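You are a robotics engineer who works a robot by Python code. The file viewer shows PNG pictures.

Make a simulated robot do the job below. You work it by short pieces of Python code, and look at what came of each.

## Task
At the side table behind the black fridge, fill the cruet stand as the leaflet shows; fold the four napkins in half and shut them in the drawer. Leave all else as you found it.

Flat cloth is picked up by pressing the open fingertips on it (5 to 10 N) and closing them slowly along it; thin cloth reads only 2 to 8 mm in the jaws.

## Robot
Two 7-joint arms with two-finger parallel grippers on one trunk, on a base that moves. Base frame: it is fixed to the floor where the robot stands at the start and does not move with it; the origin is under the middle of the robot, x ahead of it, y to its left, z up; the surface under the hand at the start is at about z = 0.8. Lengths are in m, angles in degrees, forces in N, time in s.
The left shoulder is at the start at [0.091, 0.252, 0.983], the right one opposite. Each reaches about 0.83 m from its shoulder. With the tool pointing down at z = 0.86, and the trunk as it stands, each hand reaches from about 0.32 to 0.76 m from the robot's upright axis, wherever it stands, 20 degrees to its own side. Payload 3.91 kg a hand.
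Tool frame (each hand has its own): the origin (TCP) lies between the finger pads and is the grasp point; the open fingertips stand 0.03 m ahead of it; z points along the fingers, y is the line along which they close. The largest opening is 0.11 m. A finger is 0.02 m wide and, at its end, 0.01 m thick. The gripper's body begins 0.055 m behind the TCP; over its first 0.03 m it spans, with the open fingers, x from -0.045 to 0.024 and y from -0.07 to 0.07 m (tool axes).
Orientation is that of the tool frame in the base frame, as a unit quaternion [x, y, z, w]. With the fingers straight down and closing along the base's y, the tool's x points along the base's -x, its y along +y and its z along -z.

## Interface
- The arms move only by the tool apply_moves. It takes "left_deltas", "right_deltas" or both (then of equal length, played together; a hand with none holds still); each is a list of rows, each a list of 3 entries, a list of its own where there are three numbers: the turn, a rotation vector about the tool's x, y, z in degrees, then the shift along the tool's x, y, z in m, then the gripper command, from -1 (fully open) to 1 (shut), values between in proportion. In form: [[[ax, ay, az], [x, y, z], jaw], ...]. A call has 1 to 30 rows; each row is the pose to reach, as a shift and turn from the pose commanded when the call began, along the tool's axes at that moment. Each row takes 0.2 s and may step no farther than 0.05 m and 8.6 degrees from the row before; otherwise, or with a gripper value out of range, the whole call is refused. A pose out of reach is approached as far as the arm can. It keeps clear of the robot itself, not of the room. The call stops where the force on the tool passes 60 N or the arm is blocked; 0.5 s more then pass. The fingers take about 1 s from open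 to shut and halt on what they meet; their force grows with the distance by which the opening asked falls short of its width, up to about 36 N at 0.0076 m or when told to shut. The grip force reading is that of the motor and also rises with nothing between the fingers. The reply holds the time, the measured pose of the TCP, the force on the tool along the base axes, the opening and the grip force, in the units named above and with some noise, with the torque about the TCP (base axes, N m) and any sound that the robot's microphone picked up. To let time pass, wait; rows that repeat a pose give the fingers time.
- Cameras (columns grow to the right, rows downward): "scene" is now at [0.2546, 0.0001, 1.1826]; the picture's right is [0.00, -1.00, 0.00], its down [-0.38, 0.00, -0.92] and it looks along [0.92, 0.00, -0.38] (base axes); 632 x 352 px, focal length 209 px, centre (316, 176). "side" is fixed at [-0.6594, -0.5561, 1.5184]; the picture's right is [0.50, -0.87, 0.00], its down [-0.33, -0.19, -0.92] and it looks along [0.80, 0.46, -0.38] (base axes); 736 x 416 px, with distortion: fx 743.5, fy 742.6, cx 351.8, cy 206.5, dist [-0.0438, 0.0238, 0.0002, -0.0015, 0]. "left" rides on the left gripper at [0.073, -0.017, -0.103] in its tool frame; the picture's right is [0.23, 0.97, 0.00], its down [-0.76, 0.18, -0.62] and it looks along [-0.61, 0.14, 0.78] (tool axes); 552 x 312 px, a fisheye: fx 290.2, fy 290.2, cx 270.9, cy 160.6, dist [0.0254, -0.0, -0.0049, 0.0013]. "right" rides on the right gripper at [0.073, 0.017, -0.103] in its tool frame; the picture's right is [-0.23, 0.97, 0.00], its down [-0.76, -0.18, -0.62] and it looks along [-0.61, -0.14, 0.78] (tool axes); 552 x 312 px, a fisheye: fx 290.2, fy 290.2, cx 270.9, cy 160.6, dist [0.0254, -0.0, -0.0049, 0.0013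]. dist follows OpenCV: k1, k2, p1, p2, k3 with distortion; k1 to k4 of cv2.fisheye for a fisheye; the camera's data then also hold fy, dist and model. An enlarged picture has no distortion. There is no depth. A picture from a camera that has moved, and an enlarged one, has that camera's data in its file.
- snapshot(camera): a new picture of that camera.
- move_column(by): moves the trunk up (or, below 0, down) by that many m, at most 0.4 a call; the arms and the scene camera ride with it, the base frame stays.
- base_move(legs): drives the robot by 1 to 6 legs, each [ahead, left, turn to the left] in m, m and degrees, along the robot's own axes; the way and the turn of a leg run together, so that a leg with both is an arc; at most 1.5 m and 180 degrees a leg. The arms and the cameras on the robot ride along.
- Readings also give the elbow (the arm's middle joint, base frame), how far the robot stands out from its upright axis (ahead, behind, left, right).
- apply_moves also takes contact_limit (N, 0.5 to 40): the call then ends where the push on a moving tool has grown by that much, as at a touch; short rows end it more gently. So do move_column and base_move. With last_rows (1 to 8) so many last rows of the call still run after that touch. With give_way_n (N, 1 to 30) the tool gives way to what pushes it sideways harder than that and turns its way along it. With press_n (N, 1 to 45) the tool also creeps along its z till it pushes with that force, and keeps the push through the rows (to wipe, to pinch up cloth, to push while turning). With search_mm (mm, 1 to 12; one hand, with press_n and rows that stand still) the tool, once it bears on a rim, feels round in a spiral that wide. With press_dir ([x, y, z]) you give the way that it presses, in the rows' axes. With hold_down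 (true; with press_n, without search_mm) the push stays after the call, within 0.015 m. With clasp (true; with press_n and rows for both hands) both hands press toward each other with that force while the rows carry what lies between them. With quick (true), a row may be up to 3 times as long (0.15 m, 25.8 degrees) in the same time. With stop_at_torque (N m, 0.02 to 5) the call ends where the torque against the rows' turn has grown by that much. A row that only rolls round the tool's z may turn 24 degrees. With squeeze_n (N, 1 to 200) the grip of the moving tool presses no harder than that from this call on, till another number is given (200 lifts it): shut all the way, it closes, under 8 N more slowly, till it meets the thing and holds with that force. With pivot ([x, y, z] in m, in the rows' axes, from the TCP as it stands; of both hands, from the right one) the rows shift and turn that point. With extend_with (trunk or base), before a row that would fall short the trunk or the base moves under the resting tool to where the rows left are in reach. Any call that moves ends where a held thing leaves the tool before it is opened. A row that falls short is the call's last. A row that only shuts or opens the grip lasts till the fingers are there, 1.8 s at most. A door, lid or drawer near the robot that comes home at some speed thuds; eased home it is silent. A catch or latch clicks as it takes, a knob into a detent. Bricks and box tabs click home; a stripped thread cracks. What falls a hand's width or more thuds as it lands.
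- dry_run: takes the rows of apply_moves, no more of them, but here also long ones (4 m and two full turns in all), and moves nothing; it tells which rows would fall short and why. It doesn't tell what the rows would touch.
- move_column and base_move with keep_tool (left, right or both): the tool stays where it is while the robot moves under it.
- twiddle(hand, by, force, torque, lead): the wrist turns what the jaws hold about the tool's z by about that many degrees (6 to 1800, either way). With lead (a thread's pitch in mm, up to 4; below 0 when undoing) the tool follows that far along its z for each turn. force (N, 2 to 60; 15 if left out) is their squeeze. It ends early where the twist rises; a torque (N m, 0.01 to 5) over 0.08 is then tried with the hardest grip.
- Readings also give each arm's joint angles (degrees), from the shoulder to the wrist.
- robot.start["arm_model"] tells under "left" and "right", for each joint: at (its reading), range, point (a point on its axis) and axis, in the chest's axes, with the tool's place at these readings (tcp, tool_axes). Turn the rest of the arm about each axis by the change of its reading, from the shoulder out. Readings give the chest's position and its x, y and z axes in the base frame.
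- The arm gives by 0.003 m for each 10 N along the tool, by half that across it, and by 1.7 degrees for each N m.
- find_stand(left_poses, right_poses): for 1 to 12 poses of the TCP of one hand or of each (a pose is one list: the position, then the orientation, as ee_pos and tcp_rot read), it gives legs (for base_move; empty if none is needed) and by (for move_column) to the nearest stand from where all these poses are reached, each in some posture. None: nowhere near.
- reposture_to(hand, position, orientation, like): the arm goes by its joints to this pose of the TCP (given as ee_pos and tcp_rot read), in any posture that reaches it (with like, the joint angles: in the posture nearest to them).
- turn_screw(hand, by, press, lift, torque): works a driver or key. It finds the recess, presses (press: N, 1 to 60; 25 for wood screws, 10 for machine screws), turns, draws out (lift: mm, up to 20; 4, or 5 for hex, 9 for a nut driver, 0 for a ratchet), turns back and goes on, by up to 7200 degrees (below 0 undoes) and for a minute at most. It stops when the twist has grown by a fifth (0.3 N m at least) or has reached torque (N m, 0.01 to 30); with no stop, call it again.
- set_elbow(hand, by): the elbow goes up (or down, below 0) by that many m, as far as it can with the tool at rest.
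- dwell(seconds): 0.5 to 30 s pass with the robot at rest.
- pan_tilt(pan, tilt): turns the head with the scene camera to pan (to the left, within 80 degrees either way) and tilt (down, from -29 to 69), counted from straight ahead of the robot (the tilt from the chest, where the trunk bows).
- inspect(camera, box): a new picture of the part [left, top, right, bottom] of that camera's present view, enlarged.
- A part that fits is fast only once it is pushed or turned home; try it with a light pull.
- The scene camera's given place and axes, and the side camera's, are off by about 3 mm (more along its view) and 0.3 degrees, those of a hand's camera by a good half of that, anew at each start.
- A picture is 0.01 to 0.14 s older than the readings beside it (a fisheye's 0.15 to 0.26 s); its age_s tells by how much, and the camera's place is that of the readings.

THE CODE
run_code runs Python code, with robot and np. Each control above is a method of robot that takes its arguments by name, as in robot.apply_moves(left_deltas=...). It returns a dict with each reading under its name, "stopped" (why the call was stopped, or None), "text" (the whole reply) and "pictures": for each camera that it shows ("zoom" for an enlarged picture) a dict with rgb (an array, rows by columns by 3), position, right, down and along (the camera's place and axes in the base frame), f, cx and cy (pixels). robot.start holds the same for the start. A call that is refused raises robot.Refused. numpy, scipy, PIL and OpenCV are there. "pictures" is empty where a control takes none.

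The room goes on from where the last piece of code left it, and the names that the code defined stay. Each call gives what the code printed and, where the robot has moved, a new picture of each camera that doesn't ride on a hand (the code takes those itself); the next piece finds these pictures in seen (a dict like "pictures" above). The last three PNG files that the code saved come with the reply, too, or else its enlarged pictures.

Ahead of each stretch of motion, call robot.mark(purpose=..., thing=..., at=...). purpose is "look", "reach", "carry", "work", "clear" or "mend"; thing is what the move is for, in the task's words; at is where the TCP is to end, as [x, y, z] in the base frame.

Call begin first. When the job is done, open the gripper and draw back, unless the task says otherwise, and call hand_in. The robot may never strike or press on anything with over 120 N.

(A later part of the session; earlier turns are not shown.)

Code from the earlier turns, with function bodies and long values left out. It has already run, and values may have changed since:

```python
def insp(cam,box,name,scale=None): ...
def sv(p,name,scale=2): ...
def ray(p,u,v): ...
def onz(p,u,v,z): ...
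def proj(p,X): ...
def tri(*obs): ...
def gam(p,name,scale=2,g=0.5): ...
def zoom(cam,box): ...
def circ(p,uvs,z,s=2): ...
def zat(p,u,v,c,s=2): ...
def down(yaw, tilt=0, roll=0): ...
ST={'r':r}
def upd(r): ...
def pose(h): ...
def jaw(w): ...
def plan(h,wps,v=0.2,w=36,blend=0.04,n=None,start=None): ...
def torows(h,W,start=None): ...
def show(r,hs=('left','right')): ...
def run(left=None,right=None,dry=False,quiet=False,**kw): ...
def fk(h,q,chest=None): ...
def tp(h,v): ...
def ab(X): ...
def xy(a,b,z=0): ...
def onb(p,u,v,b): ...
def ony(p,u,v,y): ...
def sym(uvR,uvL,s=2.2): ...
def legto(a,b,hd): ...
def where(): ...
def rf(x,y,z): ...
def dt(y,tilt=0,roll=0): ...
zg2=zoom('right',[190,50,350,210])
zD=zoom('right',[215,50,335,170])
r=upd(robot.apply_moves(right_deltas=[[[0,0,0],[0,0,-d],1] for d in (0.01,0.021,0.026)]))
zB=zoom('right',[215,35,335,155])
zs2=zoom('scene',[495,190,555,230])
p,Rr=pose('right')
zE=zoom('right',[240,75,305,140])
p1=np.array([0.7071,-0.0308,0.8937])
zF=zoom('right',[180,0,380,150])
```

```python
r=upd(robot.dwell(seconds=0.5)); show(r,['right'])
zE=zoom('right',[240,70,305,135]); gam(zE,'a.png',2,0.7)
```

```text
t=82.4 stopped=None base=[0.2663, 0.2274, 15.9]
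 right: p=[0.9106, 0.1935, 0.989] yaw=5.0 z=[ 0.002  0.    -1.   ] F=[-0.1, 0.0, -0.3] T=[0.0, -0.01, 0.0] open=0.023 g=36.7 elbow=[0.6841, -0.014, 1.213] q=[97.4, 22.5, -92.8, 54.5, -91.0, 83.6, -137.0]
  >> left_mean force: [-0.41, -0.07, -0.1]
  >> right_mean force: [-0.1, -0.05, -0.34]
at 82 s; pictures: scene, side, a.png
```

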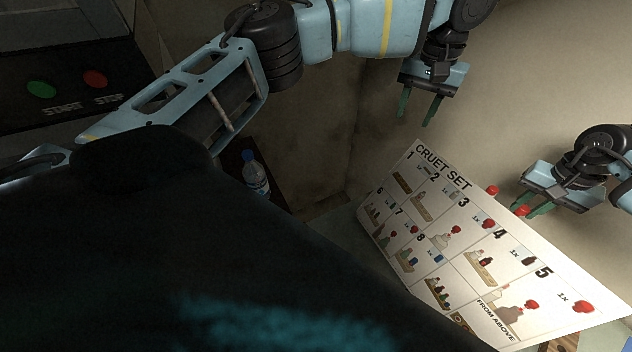

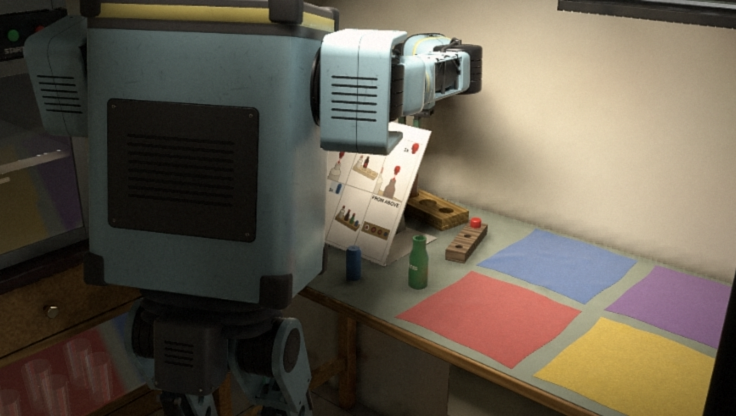

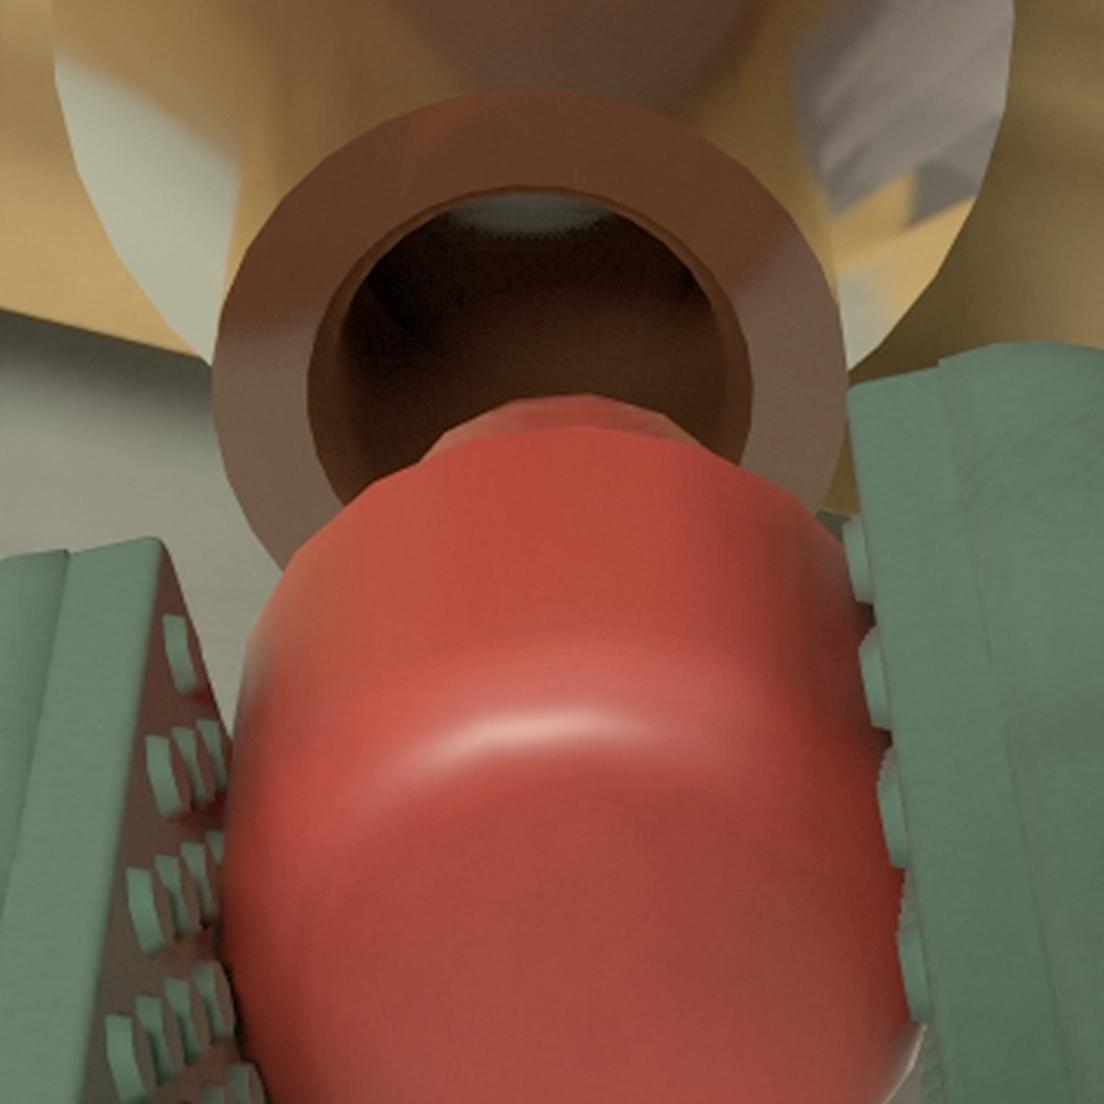

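```python
p,Rr=pose('right')
m1=circ(zE,[(212,395),(246,255),(335,152),(430,103),(530,88),(650,108),(755,180),(825,285),(847,400),(275,560)],0.926)
m2=circ(zE,[(307,395),(335,295),(415,216),(530,184),(635,210),(718,282),(752,390),(335,492)],0.926)
h1=circ(zE,[(250,640),(295,558),(375,483),(585,426),(745,469),(810,514)],p[2]-0.034)
st=circ(zE,[(421,459),(445,434),(512,401),(592,394),(665,417),(700,446)],p[2]-0.047)
print(m1,m2,h1,st,p)
```

```text
(array([0.9128, 0.192 ]), np.float64(0.0137), 0.0001) (array([0.9129, 0.192 ]), np.float64(0.0096), 0.0001) (array([0.9132, 0.1935]), np.float64(0.0126), 0.0) (array([0.9126, 0.1935]), np.float64(0.0073), 0.0) [0.9106 0.1935 0.989 ]
at 82 s; pictures: none, as the robot has not moved
```

```python
t=p[:2]+[-0.0001,-0.0015]
r=run(right=plan('right',[([t[0],t[1],0.983],dt(16),None),([t[0],t[1],0.958],dt(16),None)],n=10,blend=0.001),contact_limit=5)
zD=zoom('right',[215,50,335,170]); gam(zD,'b.png',1.5,0.8)
```

```text
t=85.3 stopped=stopped in row 10 (right hand): the force on the tool changed by as much as was asked; the commanded pose now lies on the row's line, as far along as the tool got base=[0.2663, 0.2274, 15.9]
 right: p=[0.9114, 0.192, 0.9598] yaw=5.0 z=[ 0.002  0.    -1.   ] F=[-0.1, -0.1, 0.0] T=[0.01, -0.03, 0.01] open=0.023 g=35.8 elbow=[0.683, -0.0102, 1.198] q=[94.9, 21.7, -93.3, 52.5, -91.9, 81.0, -137.9]
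  >> right joints allow a turn about the tool's z of: [310.0, -30.0]
  >> stopped in row 10 (right hand): the force on the tool changed by as much as was asked; the commanded pose now lies on the row's line, as far along as the tool got
at 85 s; pictures: scene, side, b.png
```

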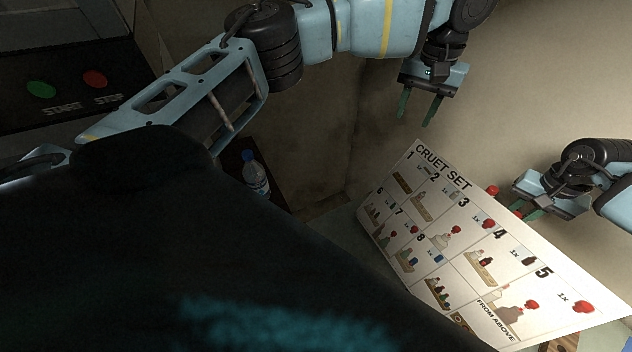

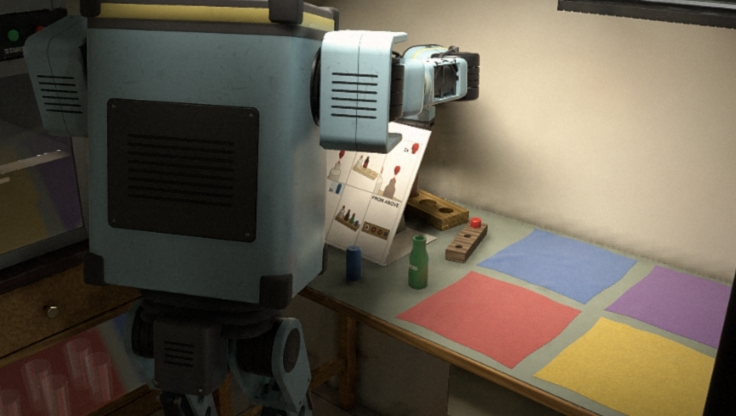

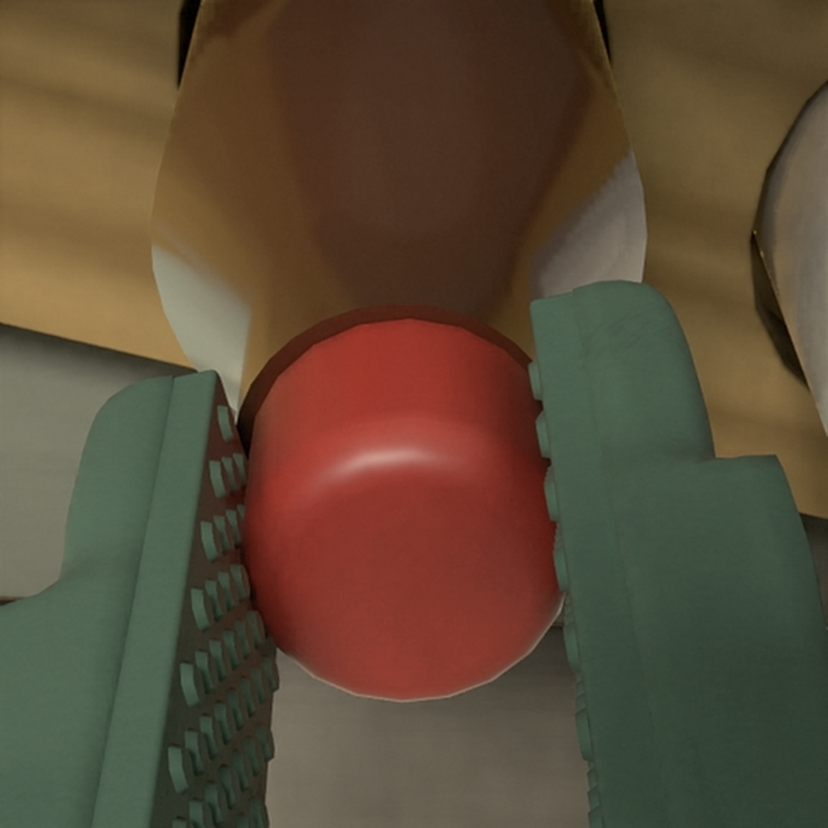

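```python
r=upd(robot.apply_moves(right_deltas=[[[0,0,0],[0,0,0],1]]*8,press_n=38)); show(r,['right'])
zD=zoom('right',[215,50,335,170]); gam(zD,'a.png',1.5,0.8)
d=r['right_ft_force'][2]/2100+0.004
r=upd(robot.apply_moves(right_deltas=[[[0,0,0],[0,0,-d*k],1] for k in (0.35,0.65,0.85,0.96,1.0)])); show(r,['right'])
zD=zoom('right',[215,50,335,170]); gam(zD,'b.png',1.5,0.8)
```

```text
t=87.1 stopped=None base=[0.2663, 0.2274, 15.9]
 right: p=[0.9113, 0.1927, 0.9592] yaw=4.9 z=[ 0.016  0.003 -1.   ] F=[-1.9, -2.4, 36.4] T=[-0.09, -0.12, -0.03] open=0.023 g=36.2 elbow=[0.682, -0.009, 1.1971] q=[94.6, 21.4, -93.2, 52.0, -92.4, 80.3, -137.9]
  >> left_mean force: [-0.48, -0.06, -0.03]
  >> right_mean force: [-1.17, -2.36, 29.24]
  >> right joints allow a turn about the tool's z of: [310.0, -30.0]
t=88.4 stopped=None base=[0.2663, 0.2274, 15.9]
 right: p=[0.9114, 0.1918, 0.9636] yaw=5.0 z=[ 0.004  0.    -1.   ] F=[-0.1, -0.2, -0.4] T=[0.03, -0.01, -0.01] open=0.0227 g=35.7 elbow=[0.683, -0.011, 1.2002] q=[95.1, 22.0, -93.1, 53.0, -91.9, 81.3, -137.7]
  >> right joints allow a turn about the tool's z of: [310.0, -30.0]
at 88 s; pictures: scene, side, a.png, b.png
```

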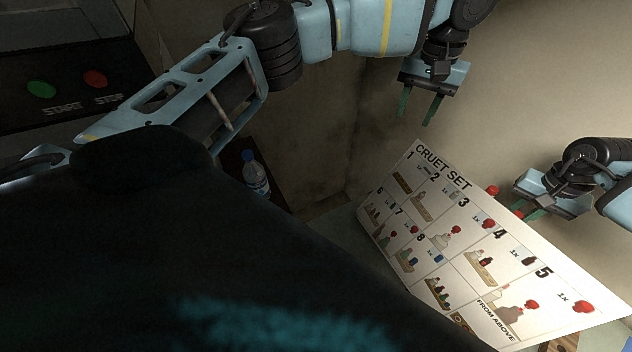

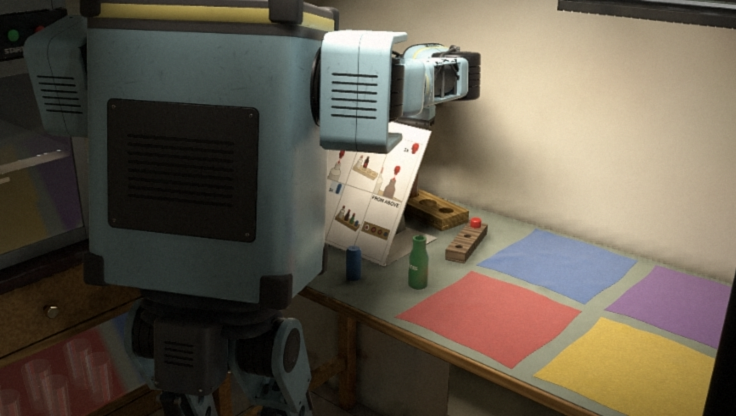

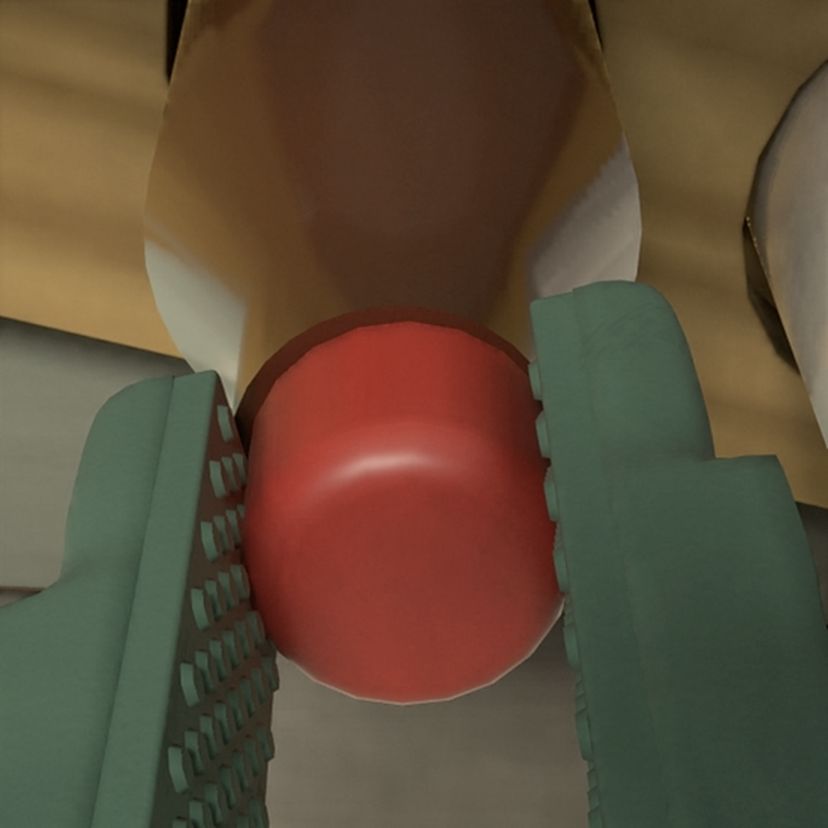

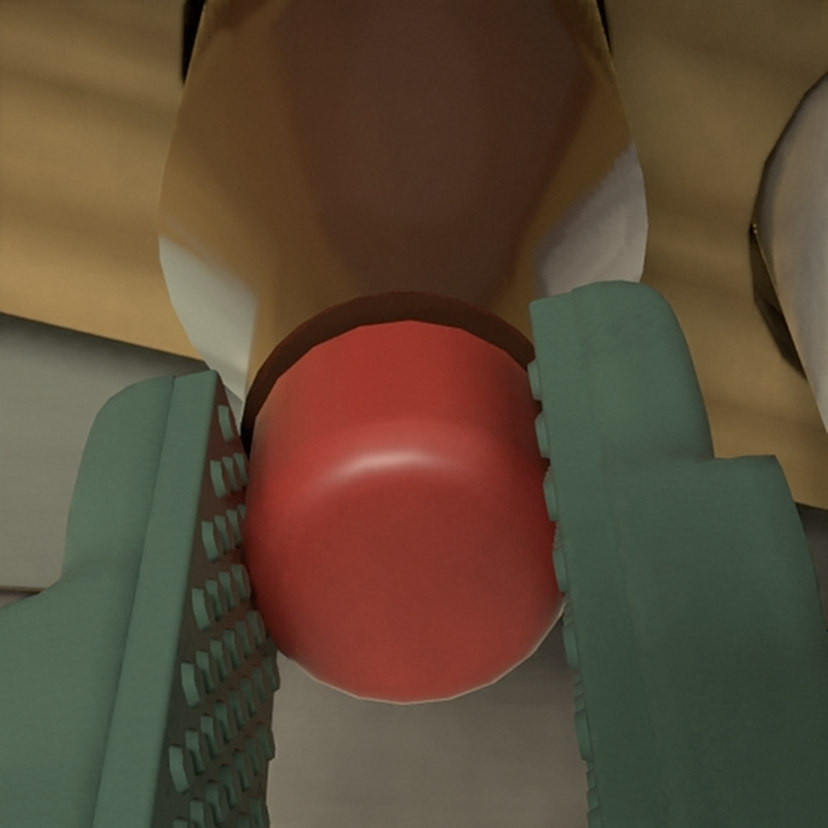

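```python
p,Rr=pose('right')
r=run(right=plan('right',[([p[0]-0.0004,p[1],1.012],dt(16,0.5),None)],n=5))
r=upd(robot.dwell(seconds=0.5))
zE=zoom('right',[225,45,325,145]); gam(zE,'a.png',2,0.6)
zs2=zoom('scene',[495,185,555,225]); gam(zs2,'b.png',2,0.7)
```

```text
t=89.8 stopped=None base=[0.2663, 0.2274, 15.9]
 right: p=[0.911, 0.1917, 1.011] yaw=5.0 z=[ 0.004  0.002 -1.   ] F=[-0.3, -0.1, -0.6] T=[0.01, -0.04, 0.0] open=0.0227 g=36.2 elbow=[0.6849, -0.018, 1.223] q=[99.2, 23.2, -91.9, 55.5, -90.6, 85.7, -136.6]
  >> right joints allow a turn about the tool's z of: [300.0, -30.0]
at 90 s; pictures: scene, side, a.png, b.png
```

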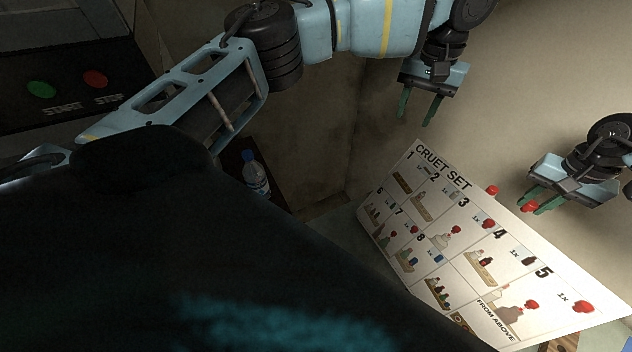

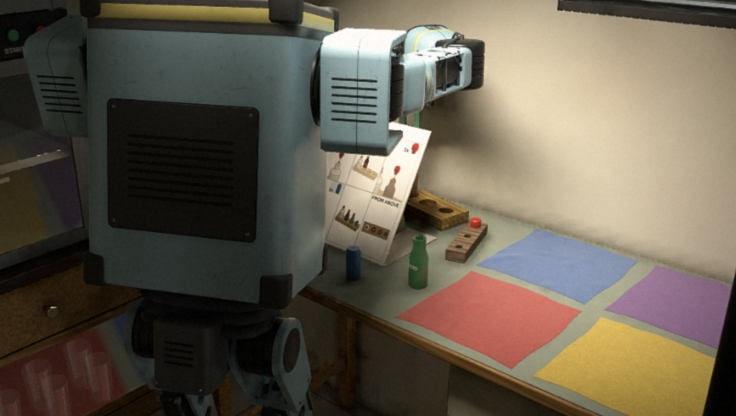

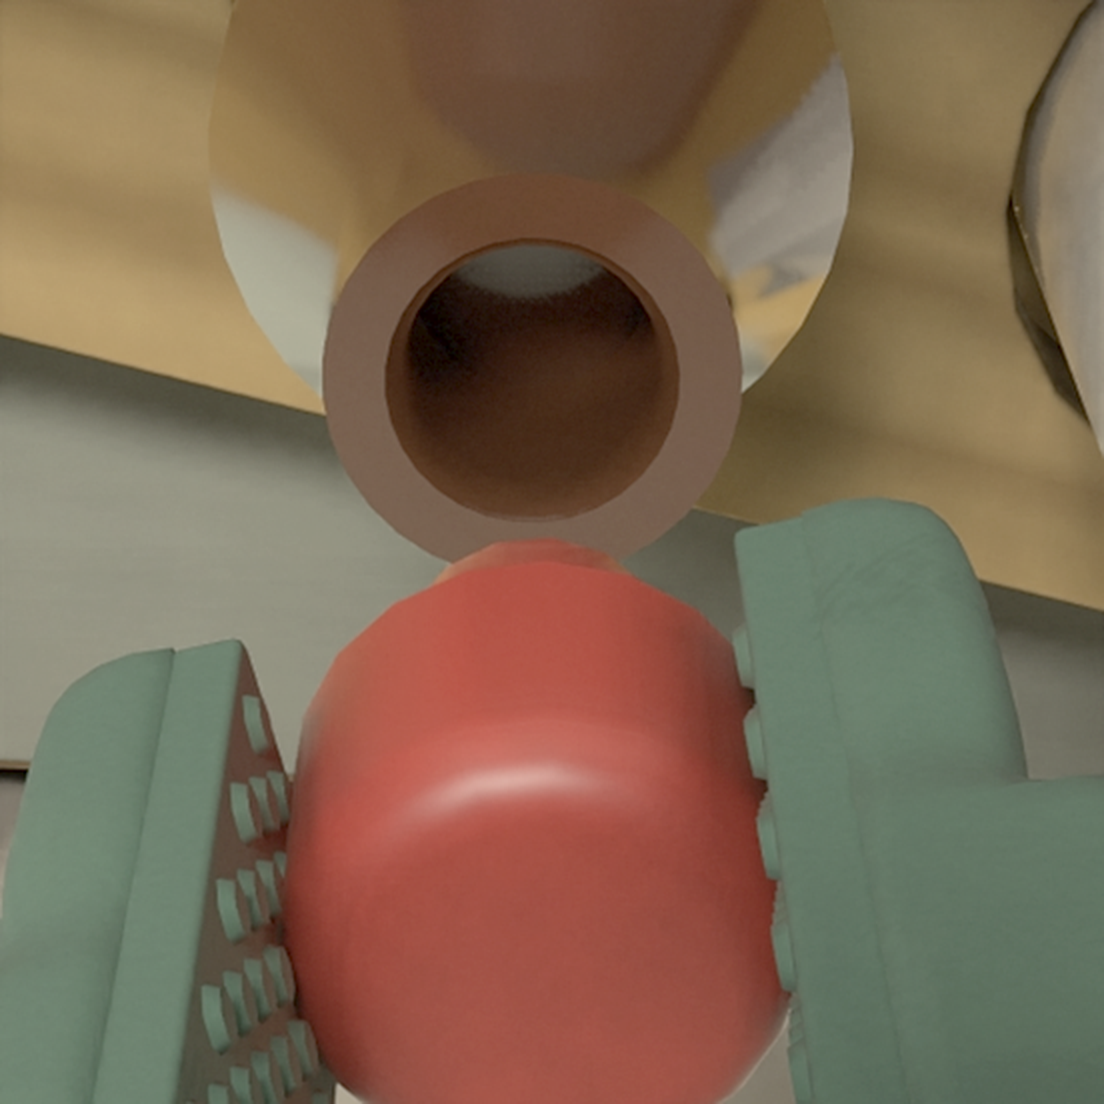

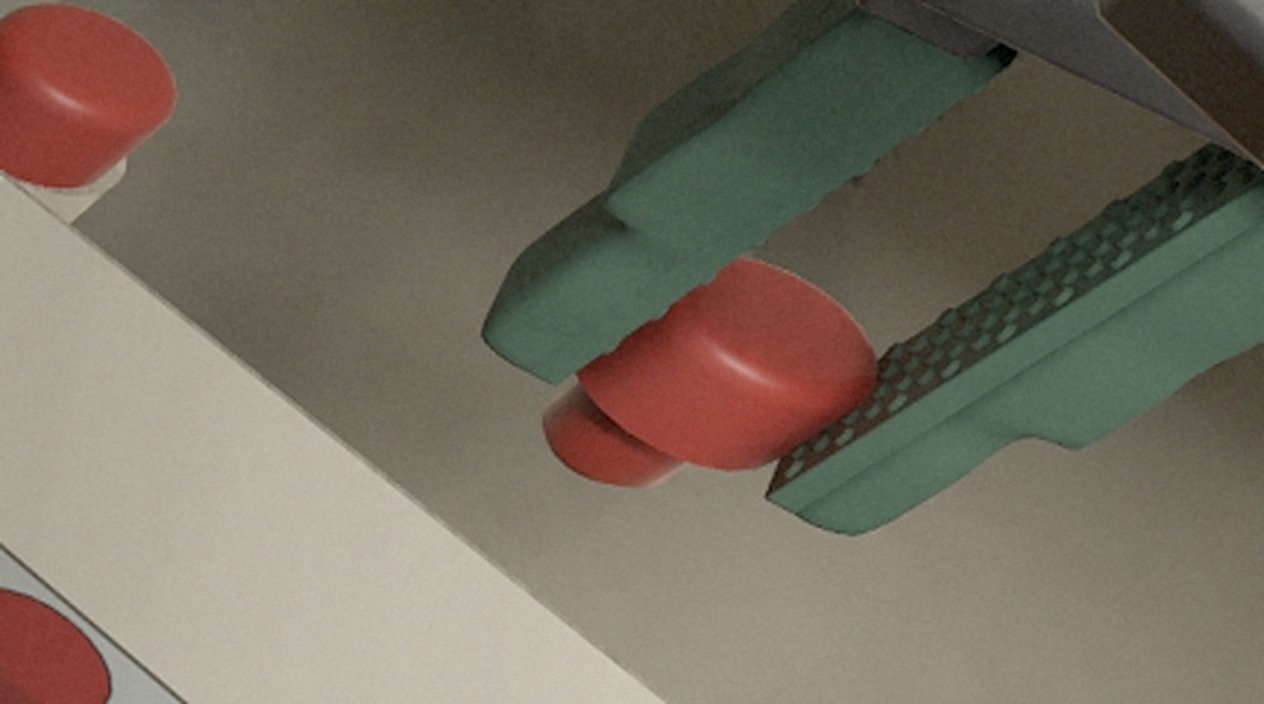

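```python
p,Rr=pose('right')
m1=circ(zE,[(322,375),(380,238),(450,188),(535,172),(620,190),(690,240),(742,375),(690,510),(385,518)],0.926)
m2=circ(zE,[(386,375),(430,277),(532,238),(636,278),(679,378),(636,478),(535,521),(430,478)],0.926)
h1=circ(zE,[(303,718),(335,657),(392,604),(545,562),(665,592),(710,622)],p[2]-0.0335)
print(m1,m2,h1,p)
t=p[:2]+(m1[0]+m2[0])/2-h1[0]; print(t)
assert np.linalg.norm(t-p[:2])<0.003
r=run(right=plan('right',[([t[0],t[1],0.995],Rr,None),([t[0],t[1],0.981],Rr,None)],n=5,blend=0.001))
r=run(right=plan('right',[([t[0],t[1],0.9635],Rr,None)],n=12,blend=0.001),contact_limit=2.5)
zD=zoom('right',[215,50,335,170]); gam(zD,'b.png',1.5,0.8)
```

```text
(array([0.9123, 0.1925]), np.float64(0.0137), 0.0001) (array([0.9122, 0.1925]), np.float64(0.0096), 0.0001) (array([0.9133, 0.1922]), np.float64(0.0128), 0.0) [0.911  0.1919 1.0107]
[0.91   0.1922]
t=92.4 stopped=None base=[0.2663, 0.2274, 15.9]
 right: p=[0.9096, 0.1922, 0.9823] yaw=5.0 z=[ 0.002  0.    -1.   ] F=[0.0, -0.1, -0.6] T=[0.02, 0.01, 0.0] open=0.0227 g=36.1 elbow=[0.6841, -0.015, 1.2089] q=[96.6, 22.7, -92.5, 54.8, -91.6, 83.2, -136.8]
  >> right joints allow a turn about the tool's z of: [310.0, -30.0]
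t=95.1 stopped=None base=[0.2663, 0.2274, 15.9]
 right: p=[0.9103, 0.1922, 0.9637] yaw=5.0 z=[ 0.002  0.    -1.   ] F=[0.0, 0.1, -0.2] T=[-0.01, -0.03, 0.0] open=0.0227 g=35.1 elbow=[0.6831, -0.012, 1.2001] q=[95.0, 22.0, -92.8, 53.3, -92.2, 81.5, -137.5]
  >> right joints allow a turn about the tool's z of: [310.0, -30.0]
at 95 s; pictures: scene, side, b.png
```

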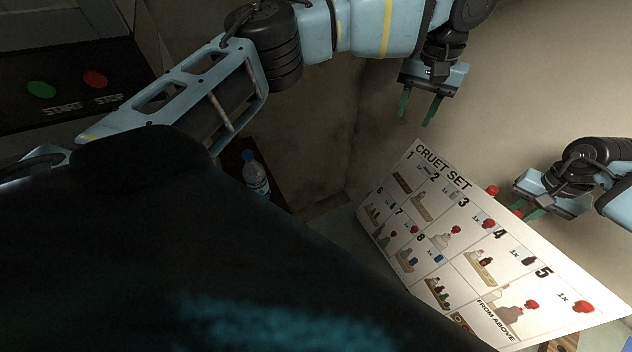

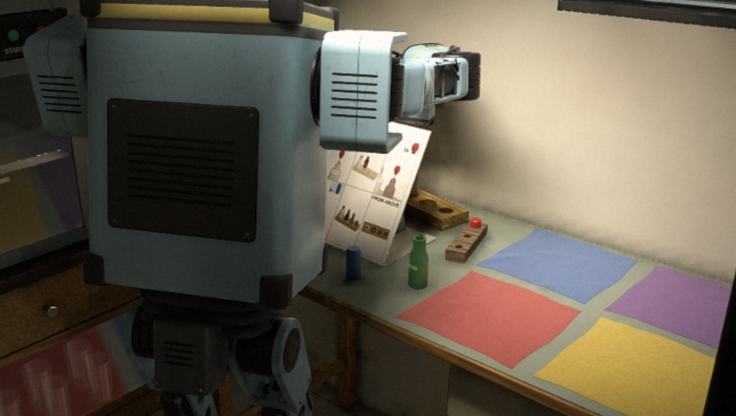

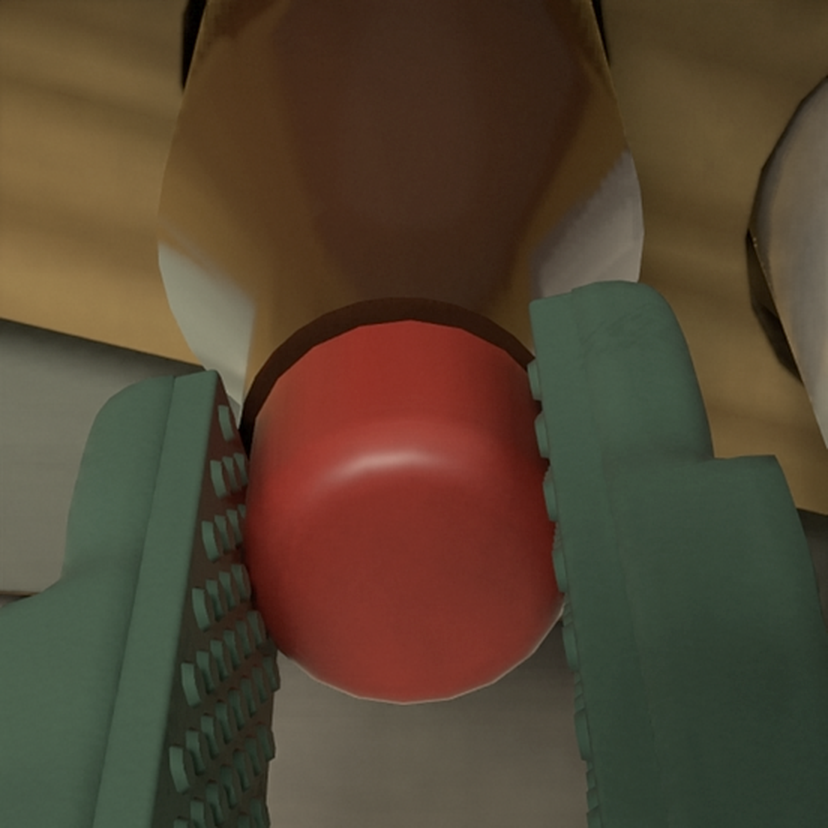

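```python
p,Rr=pose('right')
piv=Rr.inv().apply(np.array([0.9123+0.0003,0.1925,p[2]])-p); print(piv)
piv=[-0.0024,0.0,0.0]
rows=[[[0,0,0],[0,0,0.003],1]]+[[[0,0,a],[0,0,0.003],1] for a in (6,18,32,46,60,74,86,92)]
r=upd(robot.apply_moves(right_deltas=rows,press_n=8,pivot=piv)); show(r,['right'])
r=upd(robot.apply_moves(right_deltas=[[[0,0,0],[0,0,0],1]]*8,press_n=45)); show(r,['right'])
zD=zoom('right',[215,50,335,170]); gam(zD,'a.png',1.5,0.8)
d=r['right_ft_force'][2]/2100+0.004
r=upd(robot.apply_moves(right_deltas=[[[0,0,0],[0,0,-d*k],1] for k in (0.35,0.65,0.85,0.96,1.0,1.0)])); show(r,['right'])
zD=zoom('right',[215,50,335,170]); gam(zD,'b.png',1.5,0.8)
```

```text
[-0.0023  0.0001  0.    ]
t=97.3 stopped=None base=[0.2663, 0.2274, 15.9]
 right: p=[0.9125, 0.1947, 0.9594] yaw=-86.7 z=[ 0.006 -0.003 -1.   ] F=[-1.1, -1.4, 6.8] T=[-0.11, 0.11, 0.08] open=0.0227 g=35.3 elbow=[0.682, -0.005, 1.194] q=[93.9, 20.8, -91.2, 51.2, -93.8, 81.9, -46.6]
  >> right joints allow a turn about the tool's z of: [220.0, -120.0]
t=99.0 stopped=None base=[0.2663, 0.2274, 15.9]
 right: p=[0.9131, 0.1954, 0.959] yaw=-87.0 z=[ 0.008  0.    -1.   ] F=[-2.1, -4.4, 43.3] T=[-0.2, 0.27, -0.01] open=0.023 g=36.4 elbow=[0.6821, -0.0011, 1.193] q=[93.6, 20.2, -91.0, 49.7, -93.9, 81.6, -47.1]
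  >> left_mean force: [-0.48, -0.03, 0.03]
  >> right_mean force: [-2.06, -3.78, 35.94]
  >> right joints allow a turn about the tool's z of: [220.0, -120.0]
t=101.1 stopped=None base=[0.2663, 0.2274, 15.9]
 right: p=[0.9123, 0.1942, 0.9595] yaw=-86.9 z=[ 0.009 -0.003 -1.   ] F=[0.0, 0.1, -1.9] T=[-0.04, -0.05, 0.0] open=0.023 g=36.0 elbow=[0.6822, -0.008, 1.194] q=[93.9, 21.3, -91.1, 52.2, -94.0, 81.7, -45.9]
  >> right joints allow a turn about the tool's z of: [220.0, -120.0]
at 101 s; pictures: scene, side, a.png, b.png
```

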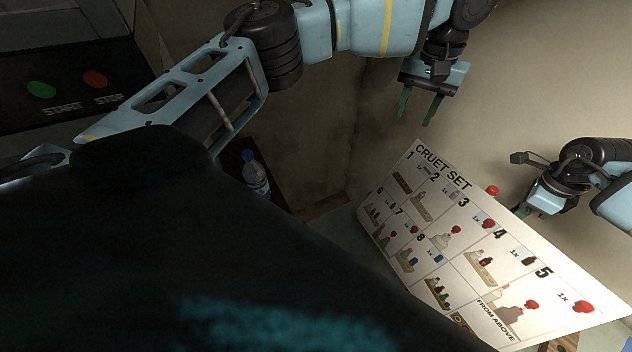

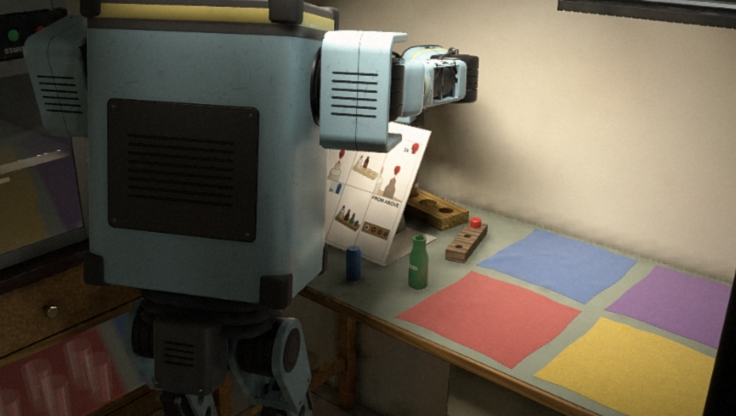

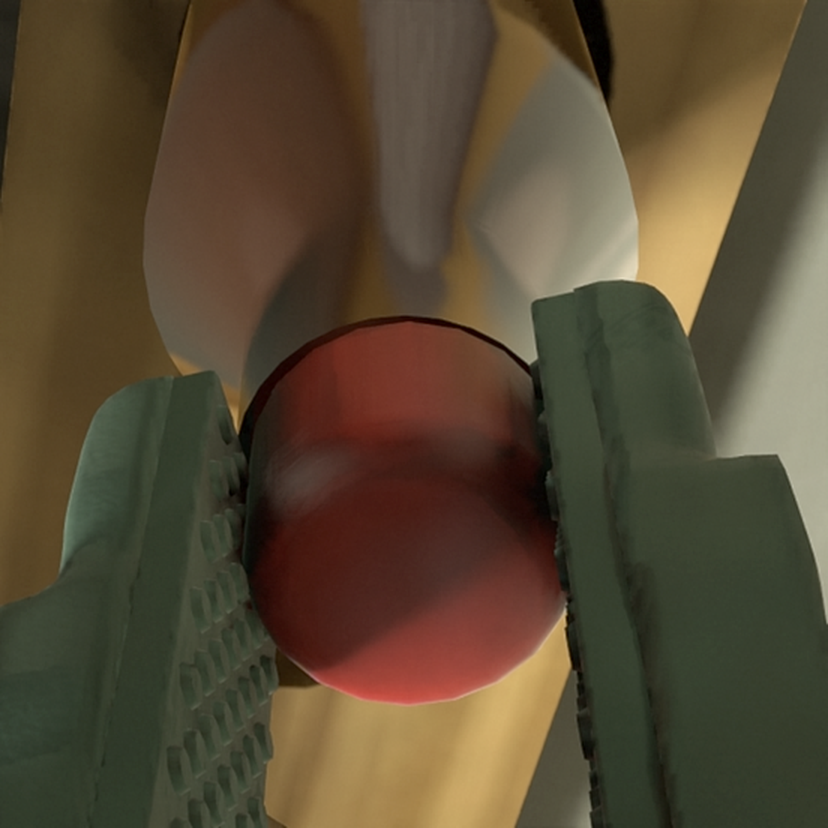

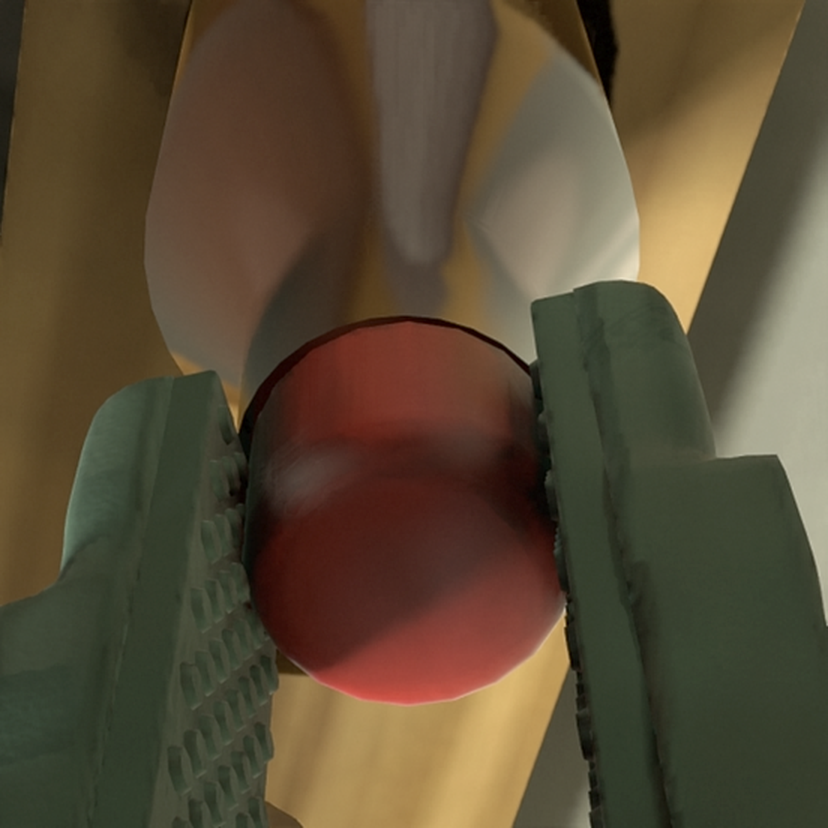

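```python
r=upd(robot.apply_moves(right_deltas=[[[0,0,0],[0,0,-d],1] for d in (0.002,0.0035,0.0035)])); show(r,['right'])
zD2=zoom('right',[215,50,335,170]); gam(zD2,'b.png',1.5,0.8)
```

```text
t=101.8 stopped=None base=[0.2663, 0.2274, 15.9]
 right: p=[0.9126, 0.1947, 0.9622] yaw=-86.9 z=[ 0.009 -0.003 -1.   ] F=[0.5, -0.5, -2.1] T=[-0.09, -0.15, 0.0] open=0.023 g=36.6 elbow=[0.6821, -0.008, 1.1959] q=[94.2, 21.3, -91.1, 52.2, -93.9, 82.0, -45.8]
  >> right joints allow a turn about the tool's z of: [220.0, -120.0]
at 102 s; pictures: scene, side, b.png
```

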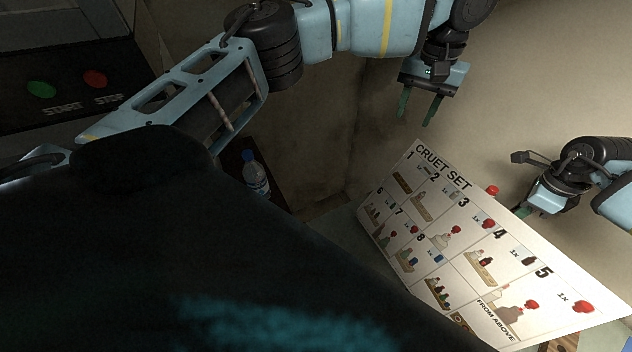

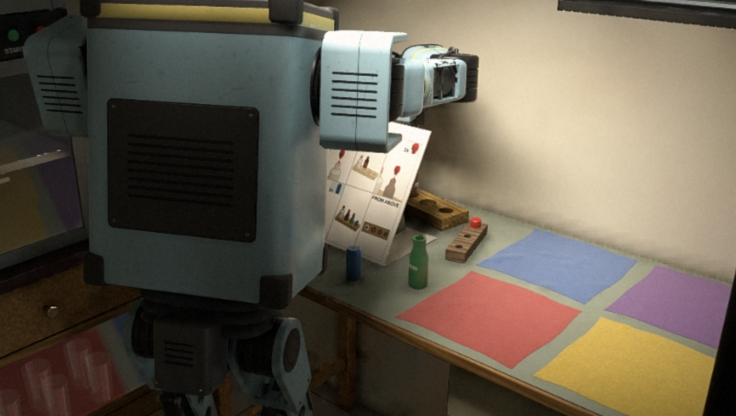

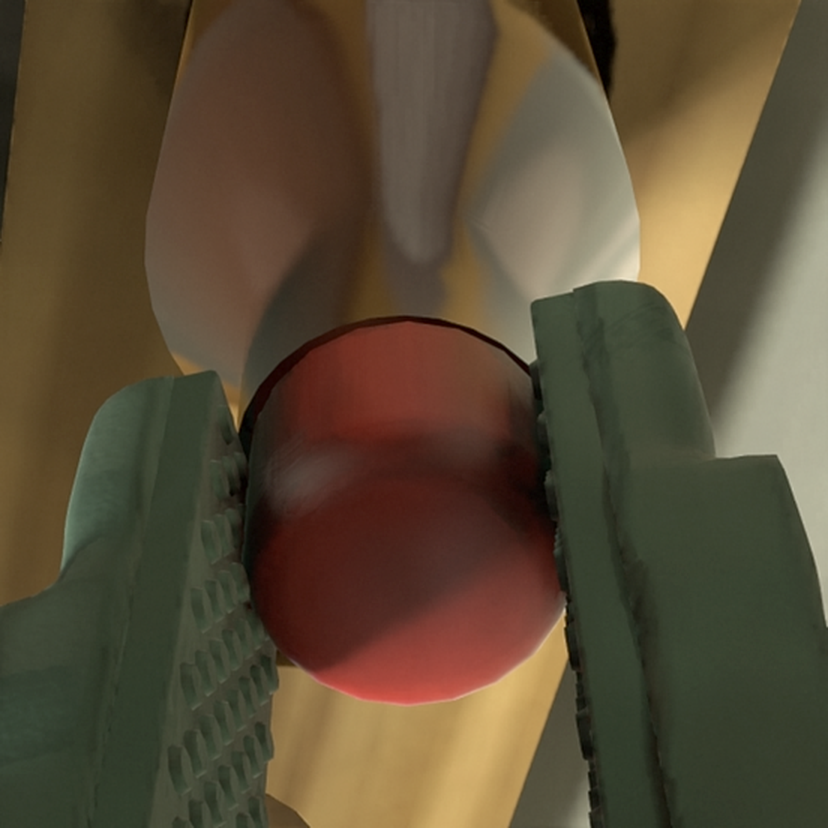

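```python
p,Rr=pose('right')
robot.mark(purpose="clear",thing="second stopper",at=list(p+[0,0,0.05]))
q=np.array([p[0],p[1],0.9588])
r=run(right=[(q,Rr,1.0),(q,Rr,jaw(0.043))],quiet=True)
green=np.array([0.548,-0.011])
robot.mark(purpose="reach",thing="green bottle",at=[green[0],green[1],0.914])
W=plan('right',[(q+[0,0,0.055],None,None),(xy(0.78,0.08,1.02),dt(-20),jaw(0.055)),(xy(0.62,0.07,0.99),dt(5),None),([green[0],green[1],0.955],dt(10),None)],v=0.19,blend=0.03)
run(right=W,dry=True)
r=run(right=W+W[-1:]); where()
zr=zoom('right',[190,10,350,170]); gam(zr,'a.png',2,0.7)
```

```text
right hand would fall short: row 16, 17, 18 (row 16: joint 4 at its end (1 is at the shoulder); short by 0.019 m and 1.0 degrees; the last pose is in reach with the trunk moved by -0.35 m; with extend_with the robot looks for a place from which the rows are in reach)
t=106.8 stopped=None base=[0.2663, 0.2274, 15.9]
 right: p=[0.5938, -0.0342, 0.9742] yaw=-3.9 z=[ 0.     0.004 -1.   ] F=[-0.3, -0.3, -0.6] T=[0.04, -0.04, 0.0] open=0.0549 g=0.1 elbow=[0.4791, -0.314, 1.2279] q=[85.5, 88.2, -92.2, 144.0, -105.7, 79.3, -102.9]
  >> right hand out of reach, approached as far as the arm can: row 16 (row 16: joint 4 at its end (1 is at the shoulder); short by 0.019 m and 1.0 degrees)
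  >> right joints allow a turn about the tool's z of: [270.0, -60.0]
axis [0.218 0.274] hd 26.9 chest [0.2144 0.2768 1.2453] out [0.63, 0.28, 0.37, 0.65]
  left tcp [0.6793 0.6252 1.1499] sh [0.1175 0.5102 1.2411] el [0.3851 0.7028 1.2958] wr [0.6804 0.625  1.3398]
  right tcp [0.5894 0.0797 0.9742] sh [0.3462 0.0611 1.2411] el [ 0.5309 -0.2171  1.2283] wr [0.5896 0.0791 1.1641]
at 107 s; pictures: scene, side, a.png
```

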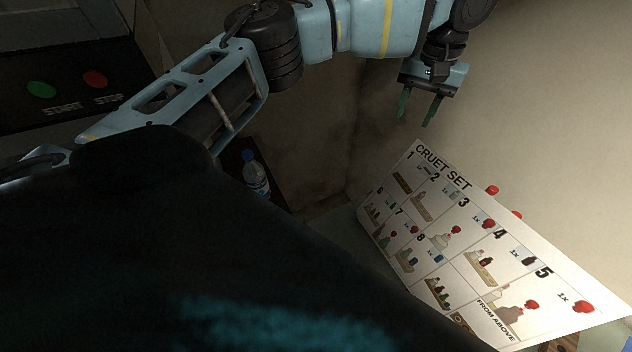

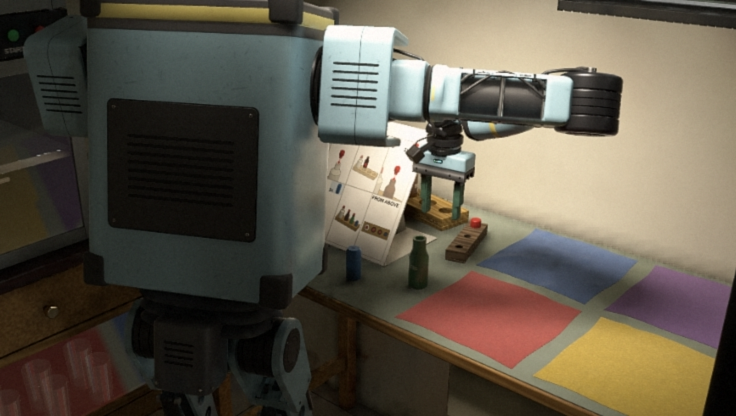

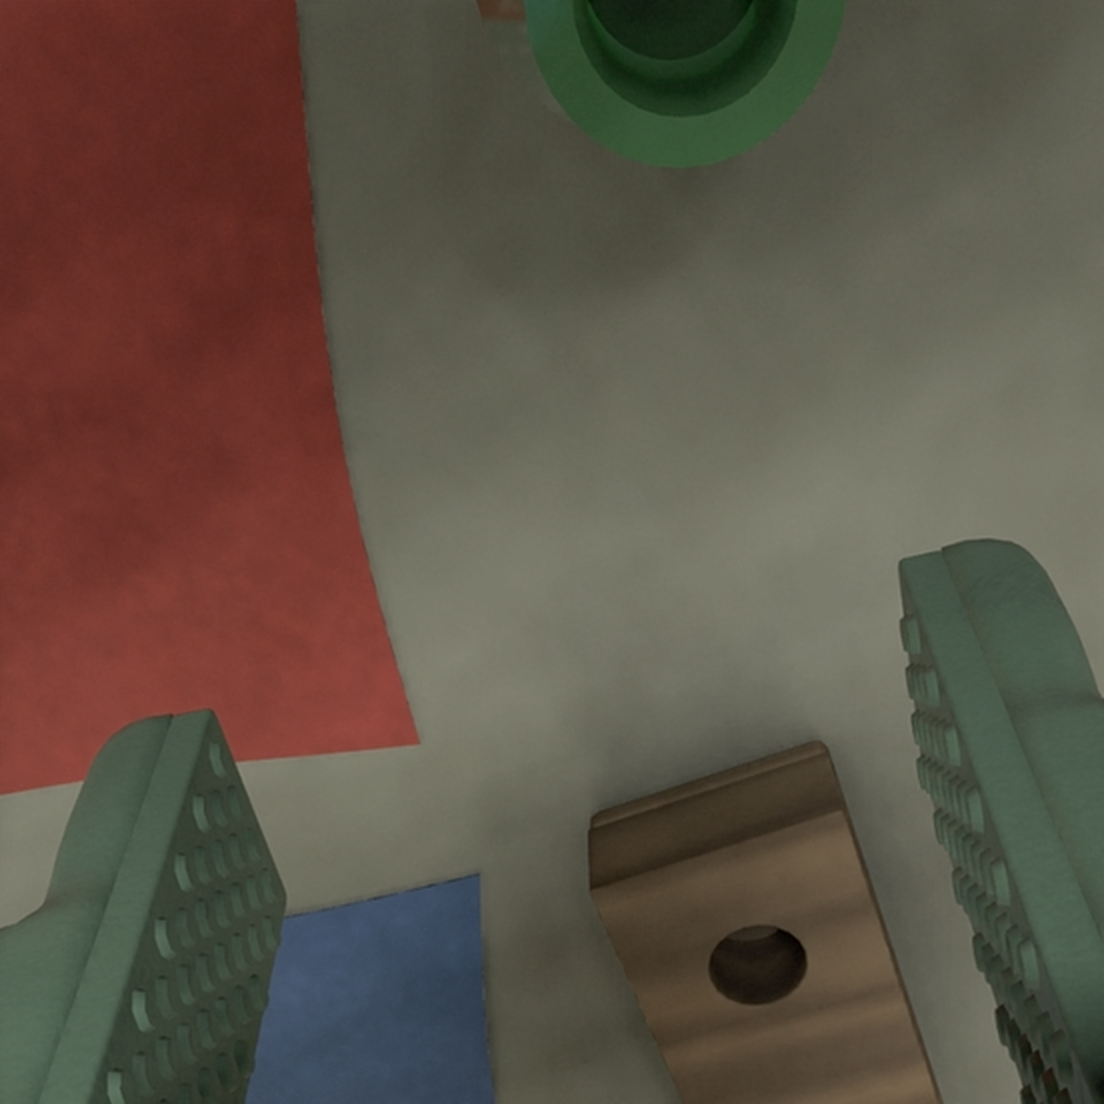

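```python
q=list(ST['r']['right_joint angles'])
for j4 in (2,10,20,30,40,50,130,140,144):
    q[3]=j4; P=fk('right',q)[2]; print(j4,np.linalg.norm(P[5]-P[1]).round(3),end='; ')
def go(left=None,right=None,**kw):
    D={h:W for h,W in (('left',left),('right',right)) if W}
    n=max(len(W) for W in D.values())
    idx=sorted(set(np.linspace(0,n-1,min(n,30)).round().astype(int)))
    t=robot.dry_run(**{h+'_deltas':torows(h,[W[min(i,len(W)-1)] for i in idx]) for h,W in D.items()})['text']
    if 'every row is in reach' not in t: raise RuntimeError(t)
    return run(left=left,right=right,**kw)
r=upd(robot.base_move(legs=[legto(0.162,0.272,27)])); where()
W=plan('right',[([green[0]+0.002,green[1],0.952],dt(10),None)],n=3)
r=go(right=W+W[-1:])
zr=zoom('right',[190,10,350,170]); gam(zr,'a.png',2,0.7)
```

```text
2 0.641; 10 0.643; 20 0.641; 30 0.634; 40 0.622; 50 0.606; 130 0.326; 140 0.276; 144 0.256; axis [0.1571 0.2738] hd 27.1 chest [0.1599 0.2758 1.2451] out [0.63, 0.28, 0.37, 0.65]
  left tcp [0.6241 0.6248 1.149 ] sh [0.0625 0.509  1.241 ] el [0.3298 0.7021 1.2954] wr [0.6253 0.6249 1.3391]
  right tcp [0.5348 0.0792 0.9735] sh [0.2921 0.0603 1.2408] el [ 0.4773 -0.2175  1.2278] wr [0.5359 0.0787 1.1635]
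t=109.7 stopped=None base=[0.2062, 0.2388, 16.1]
 right: p=[0.5489, -0.0106, 0.9526] yaw=-1.0 z=[ 0.  0. -1.] F=[-0.1, -0.1, -0.1] T=[0.01, -0.02, 0.0] open=0.0549 g=0.0 elbow=[0.4491, -0.2929, 1.2168] q=[83.1, 83.4, -93.6, 141.0, -109.2, 77.8, -103.0]
  >> right joints allow a turn about the tool's z of: [270.0, -70.0]
at 110 s; pictures: scene, side, a.png
```

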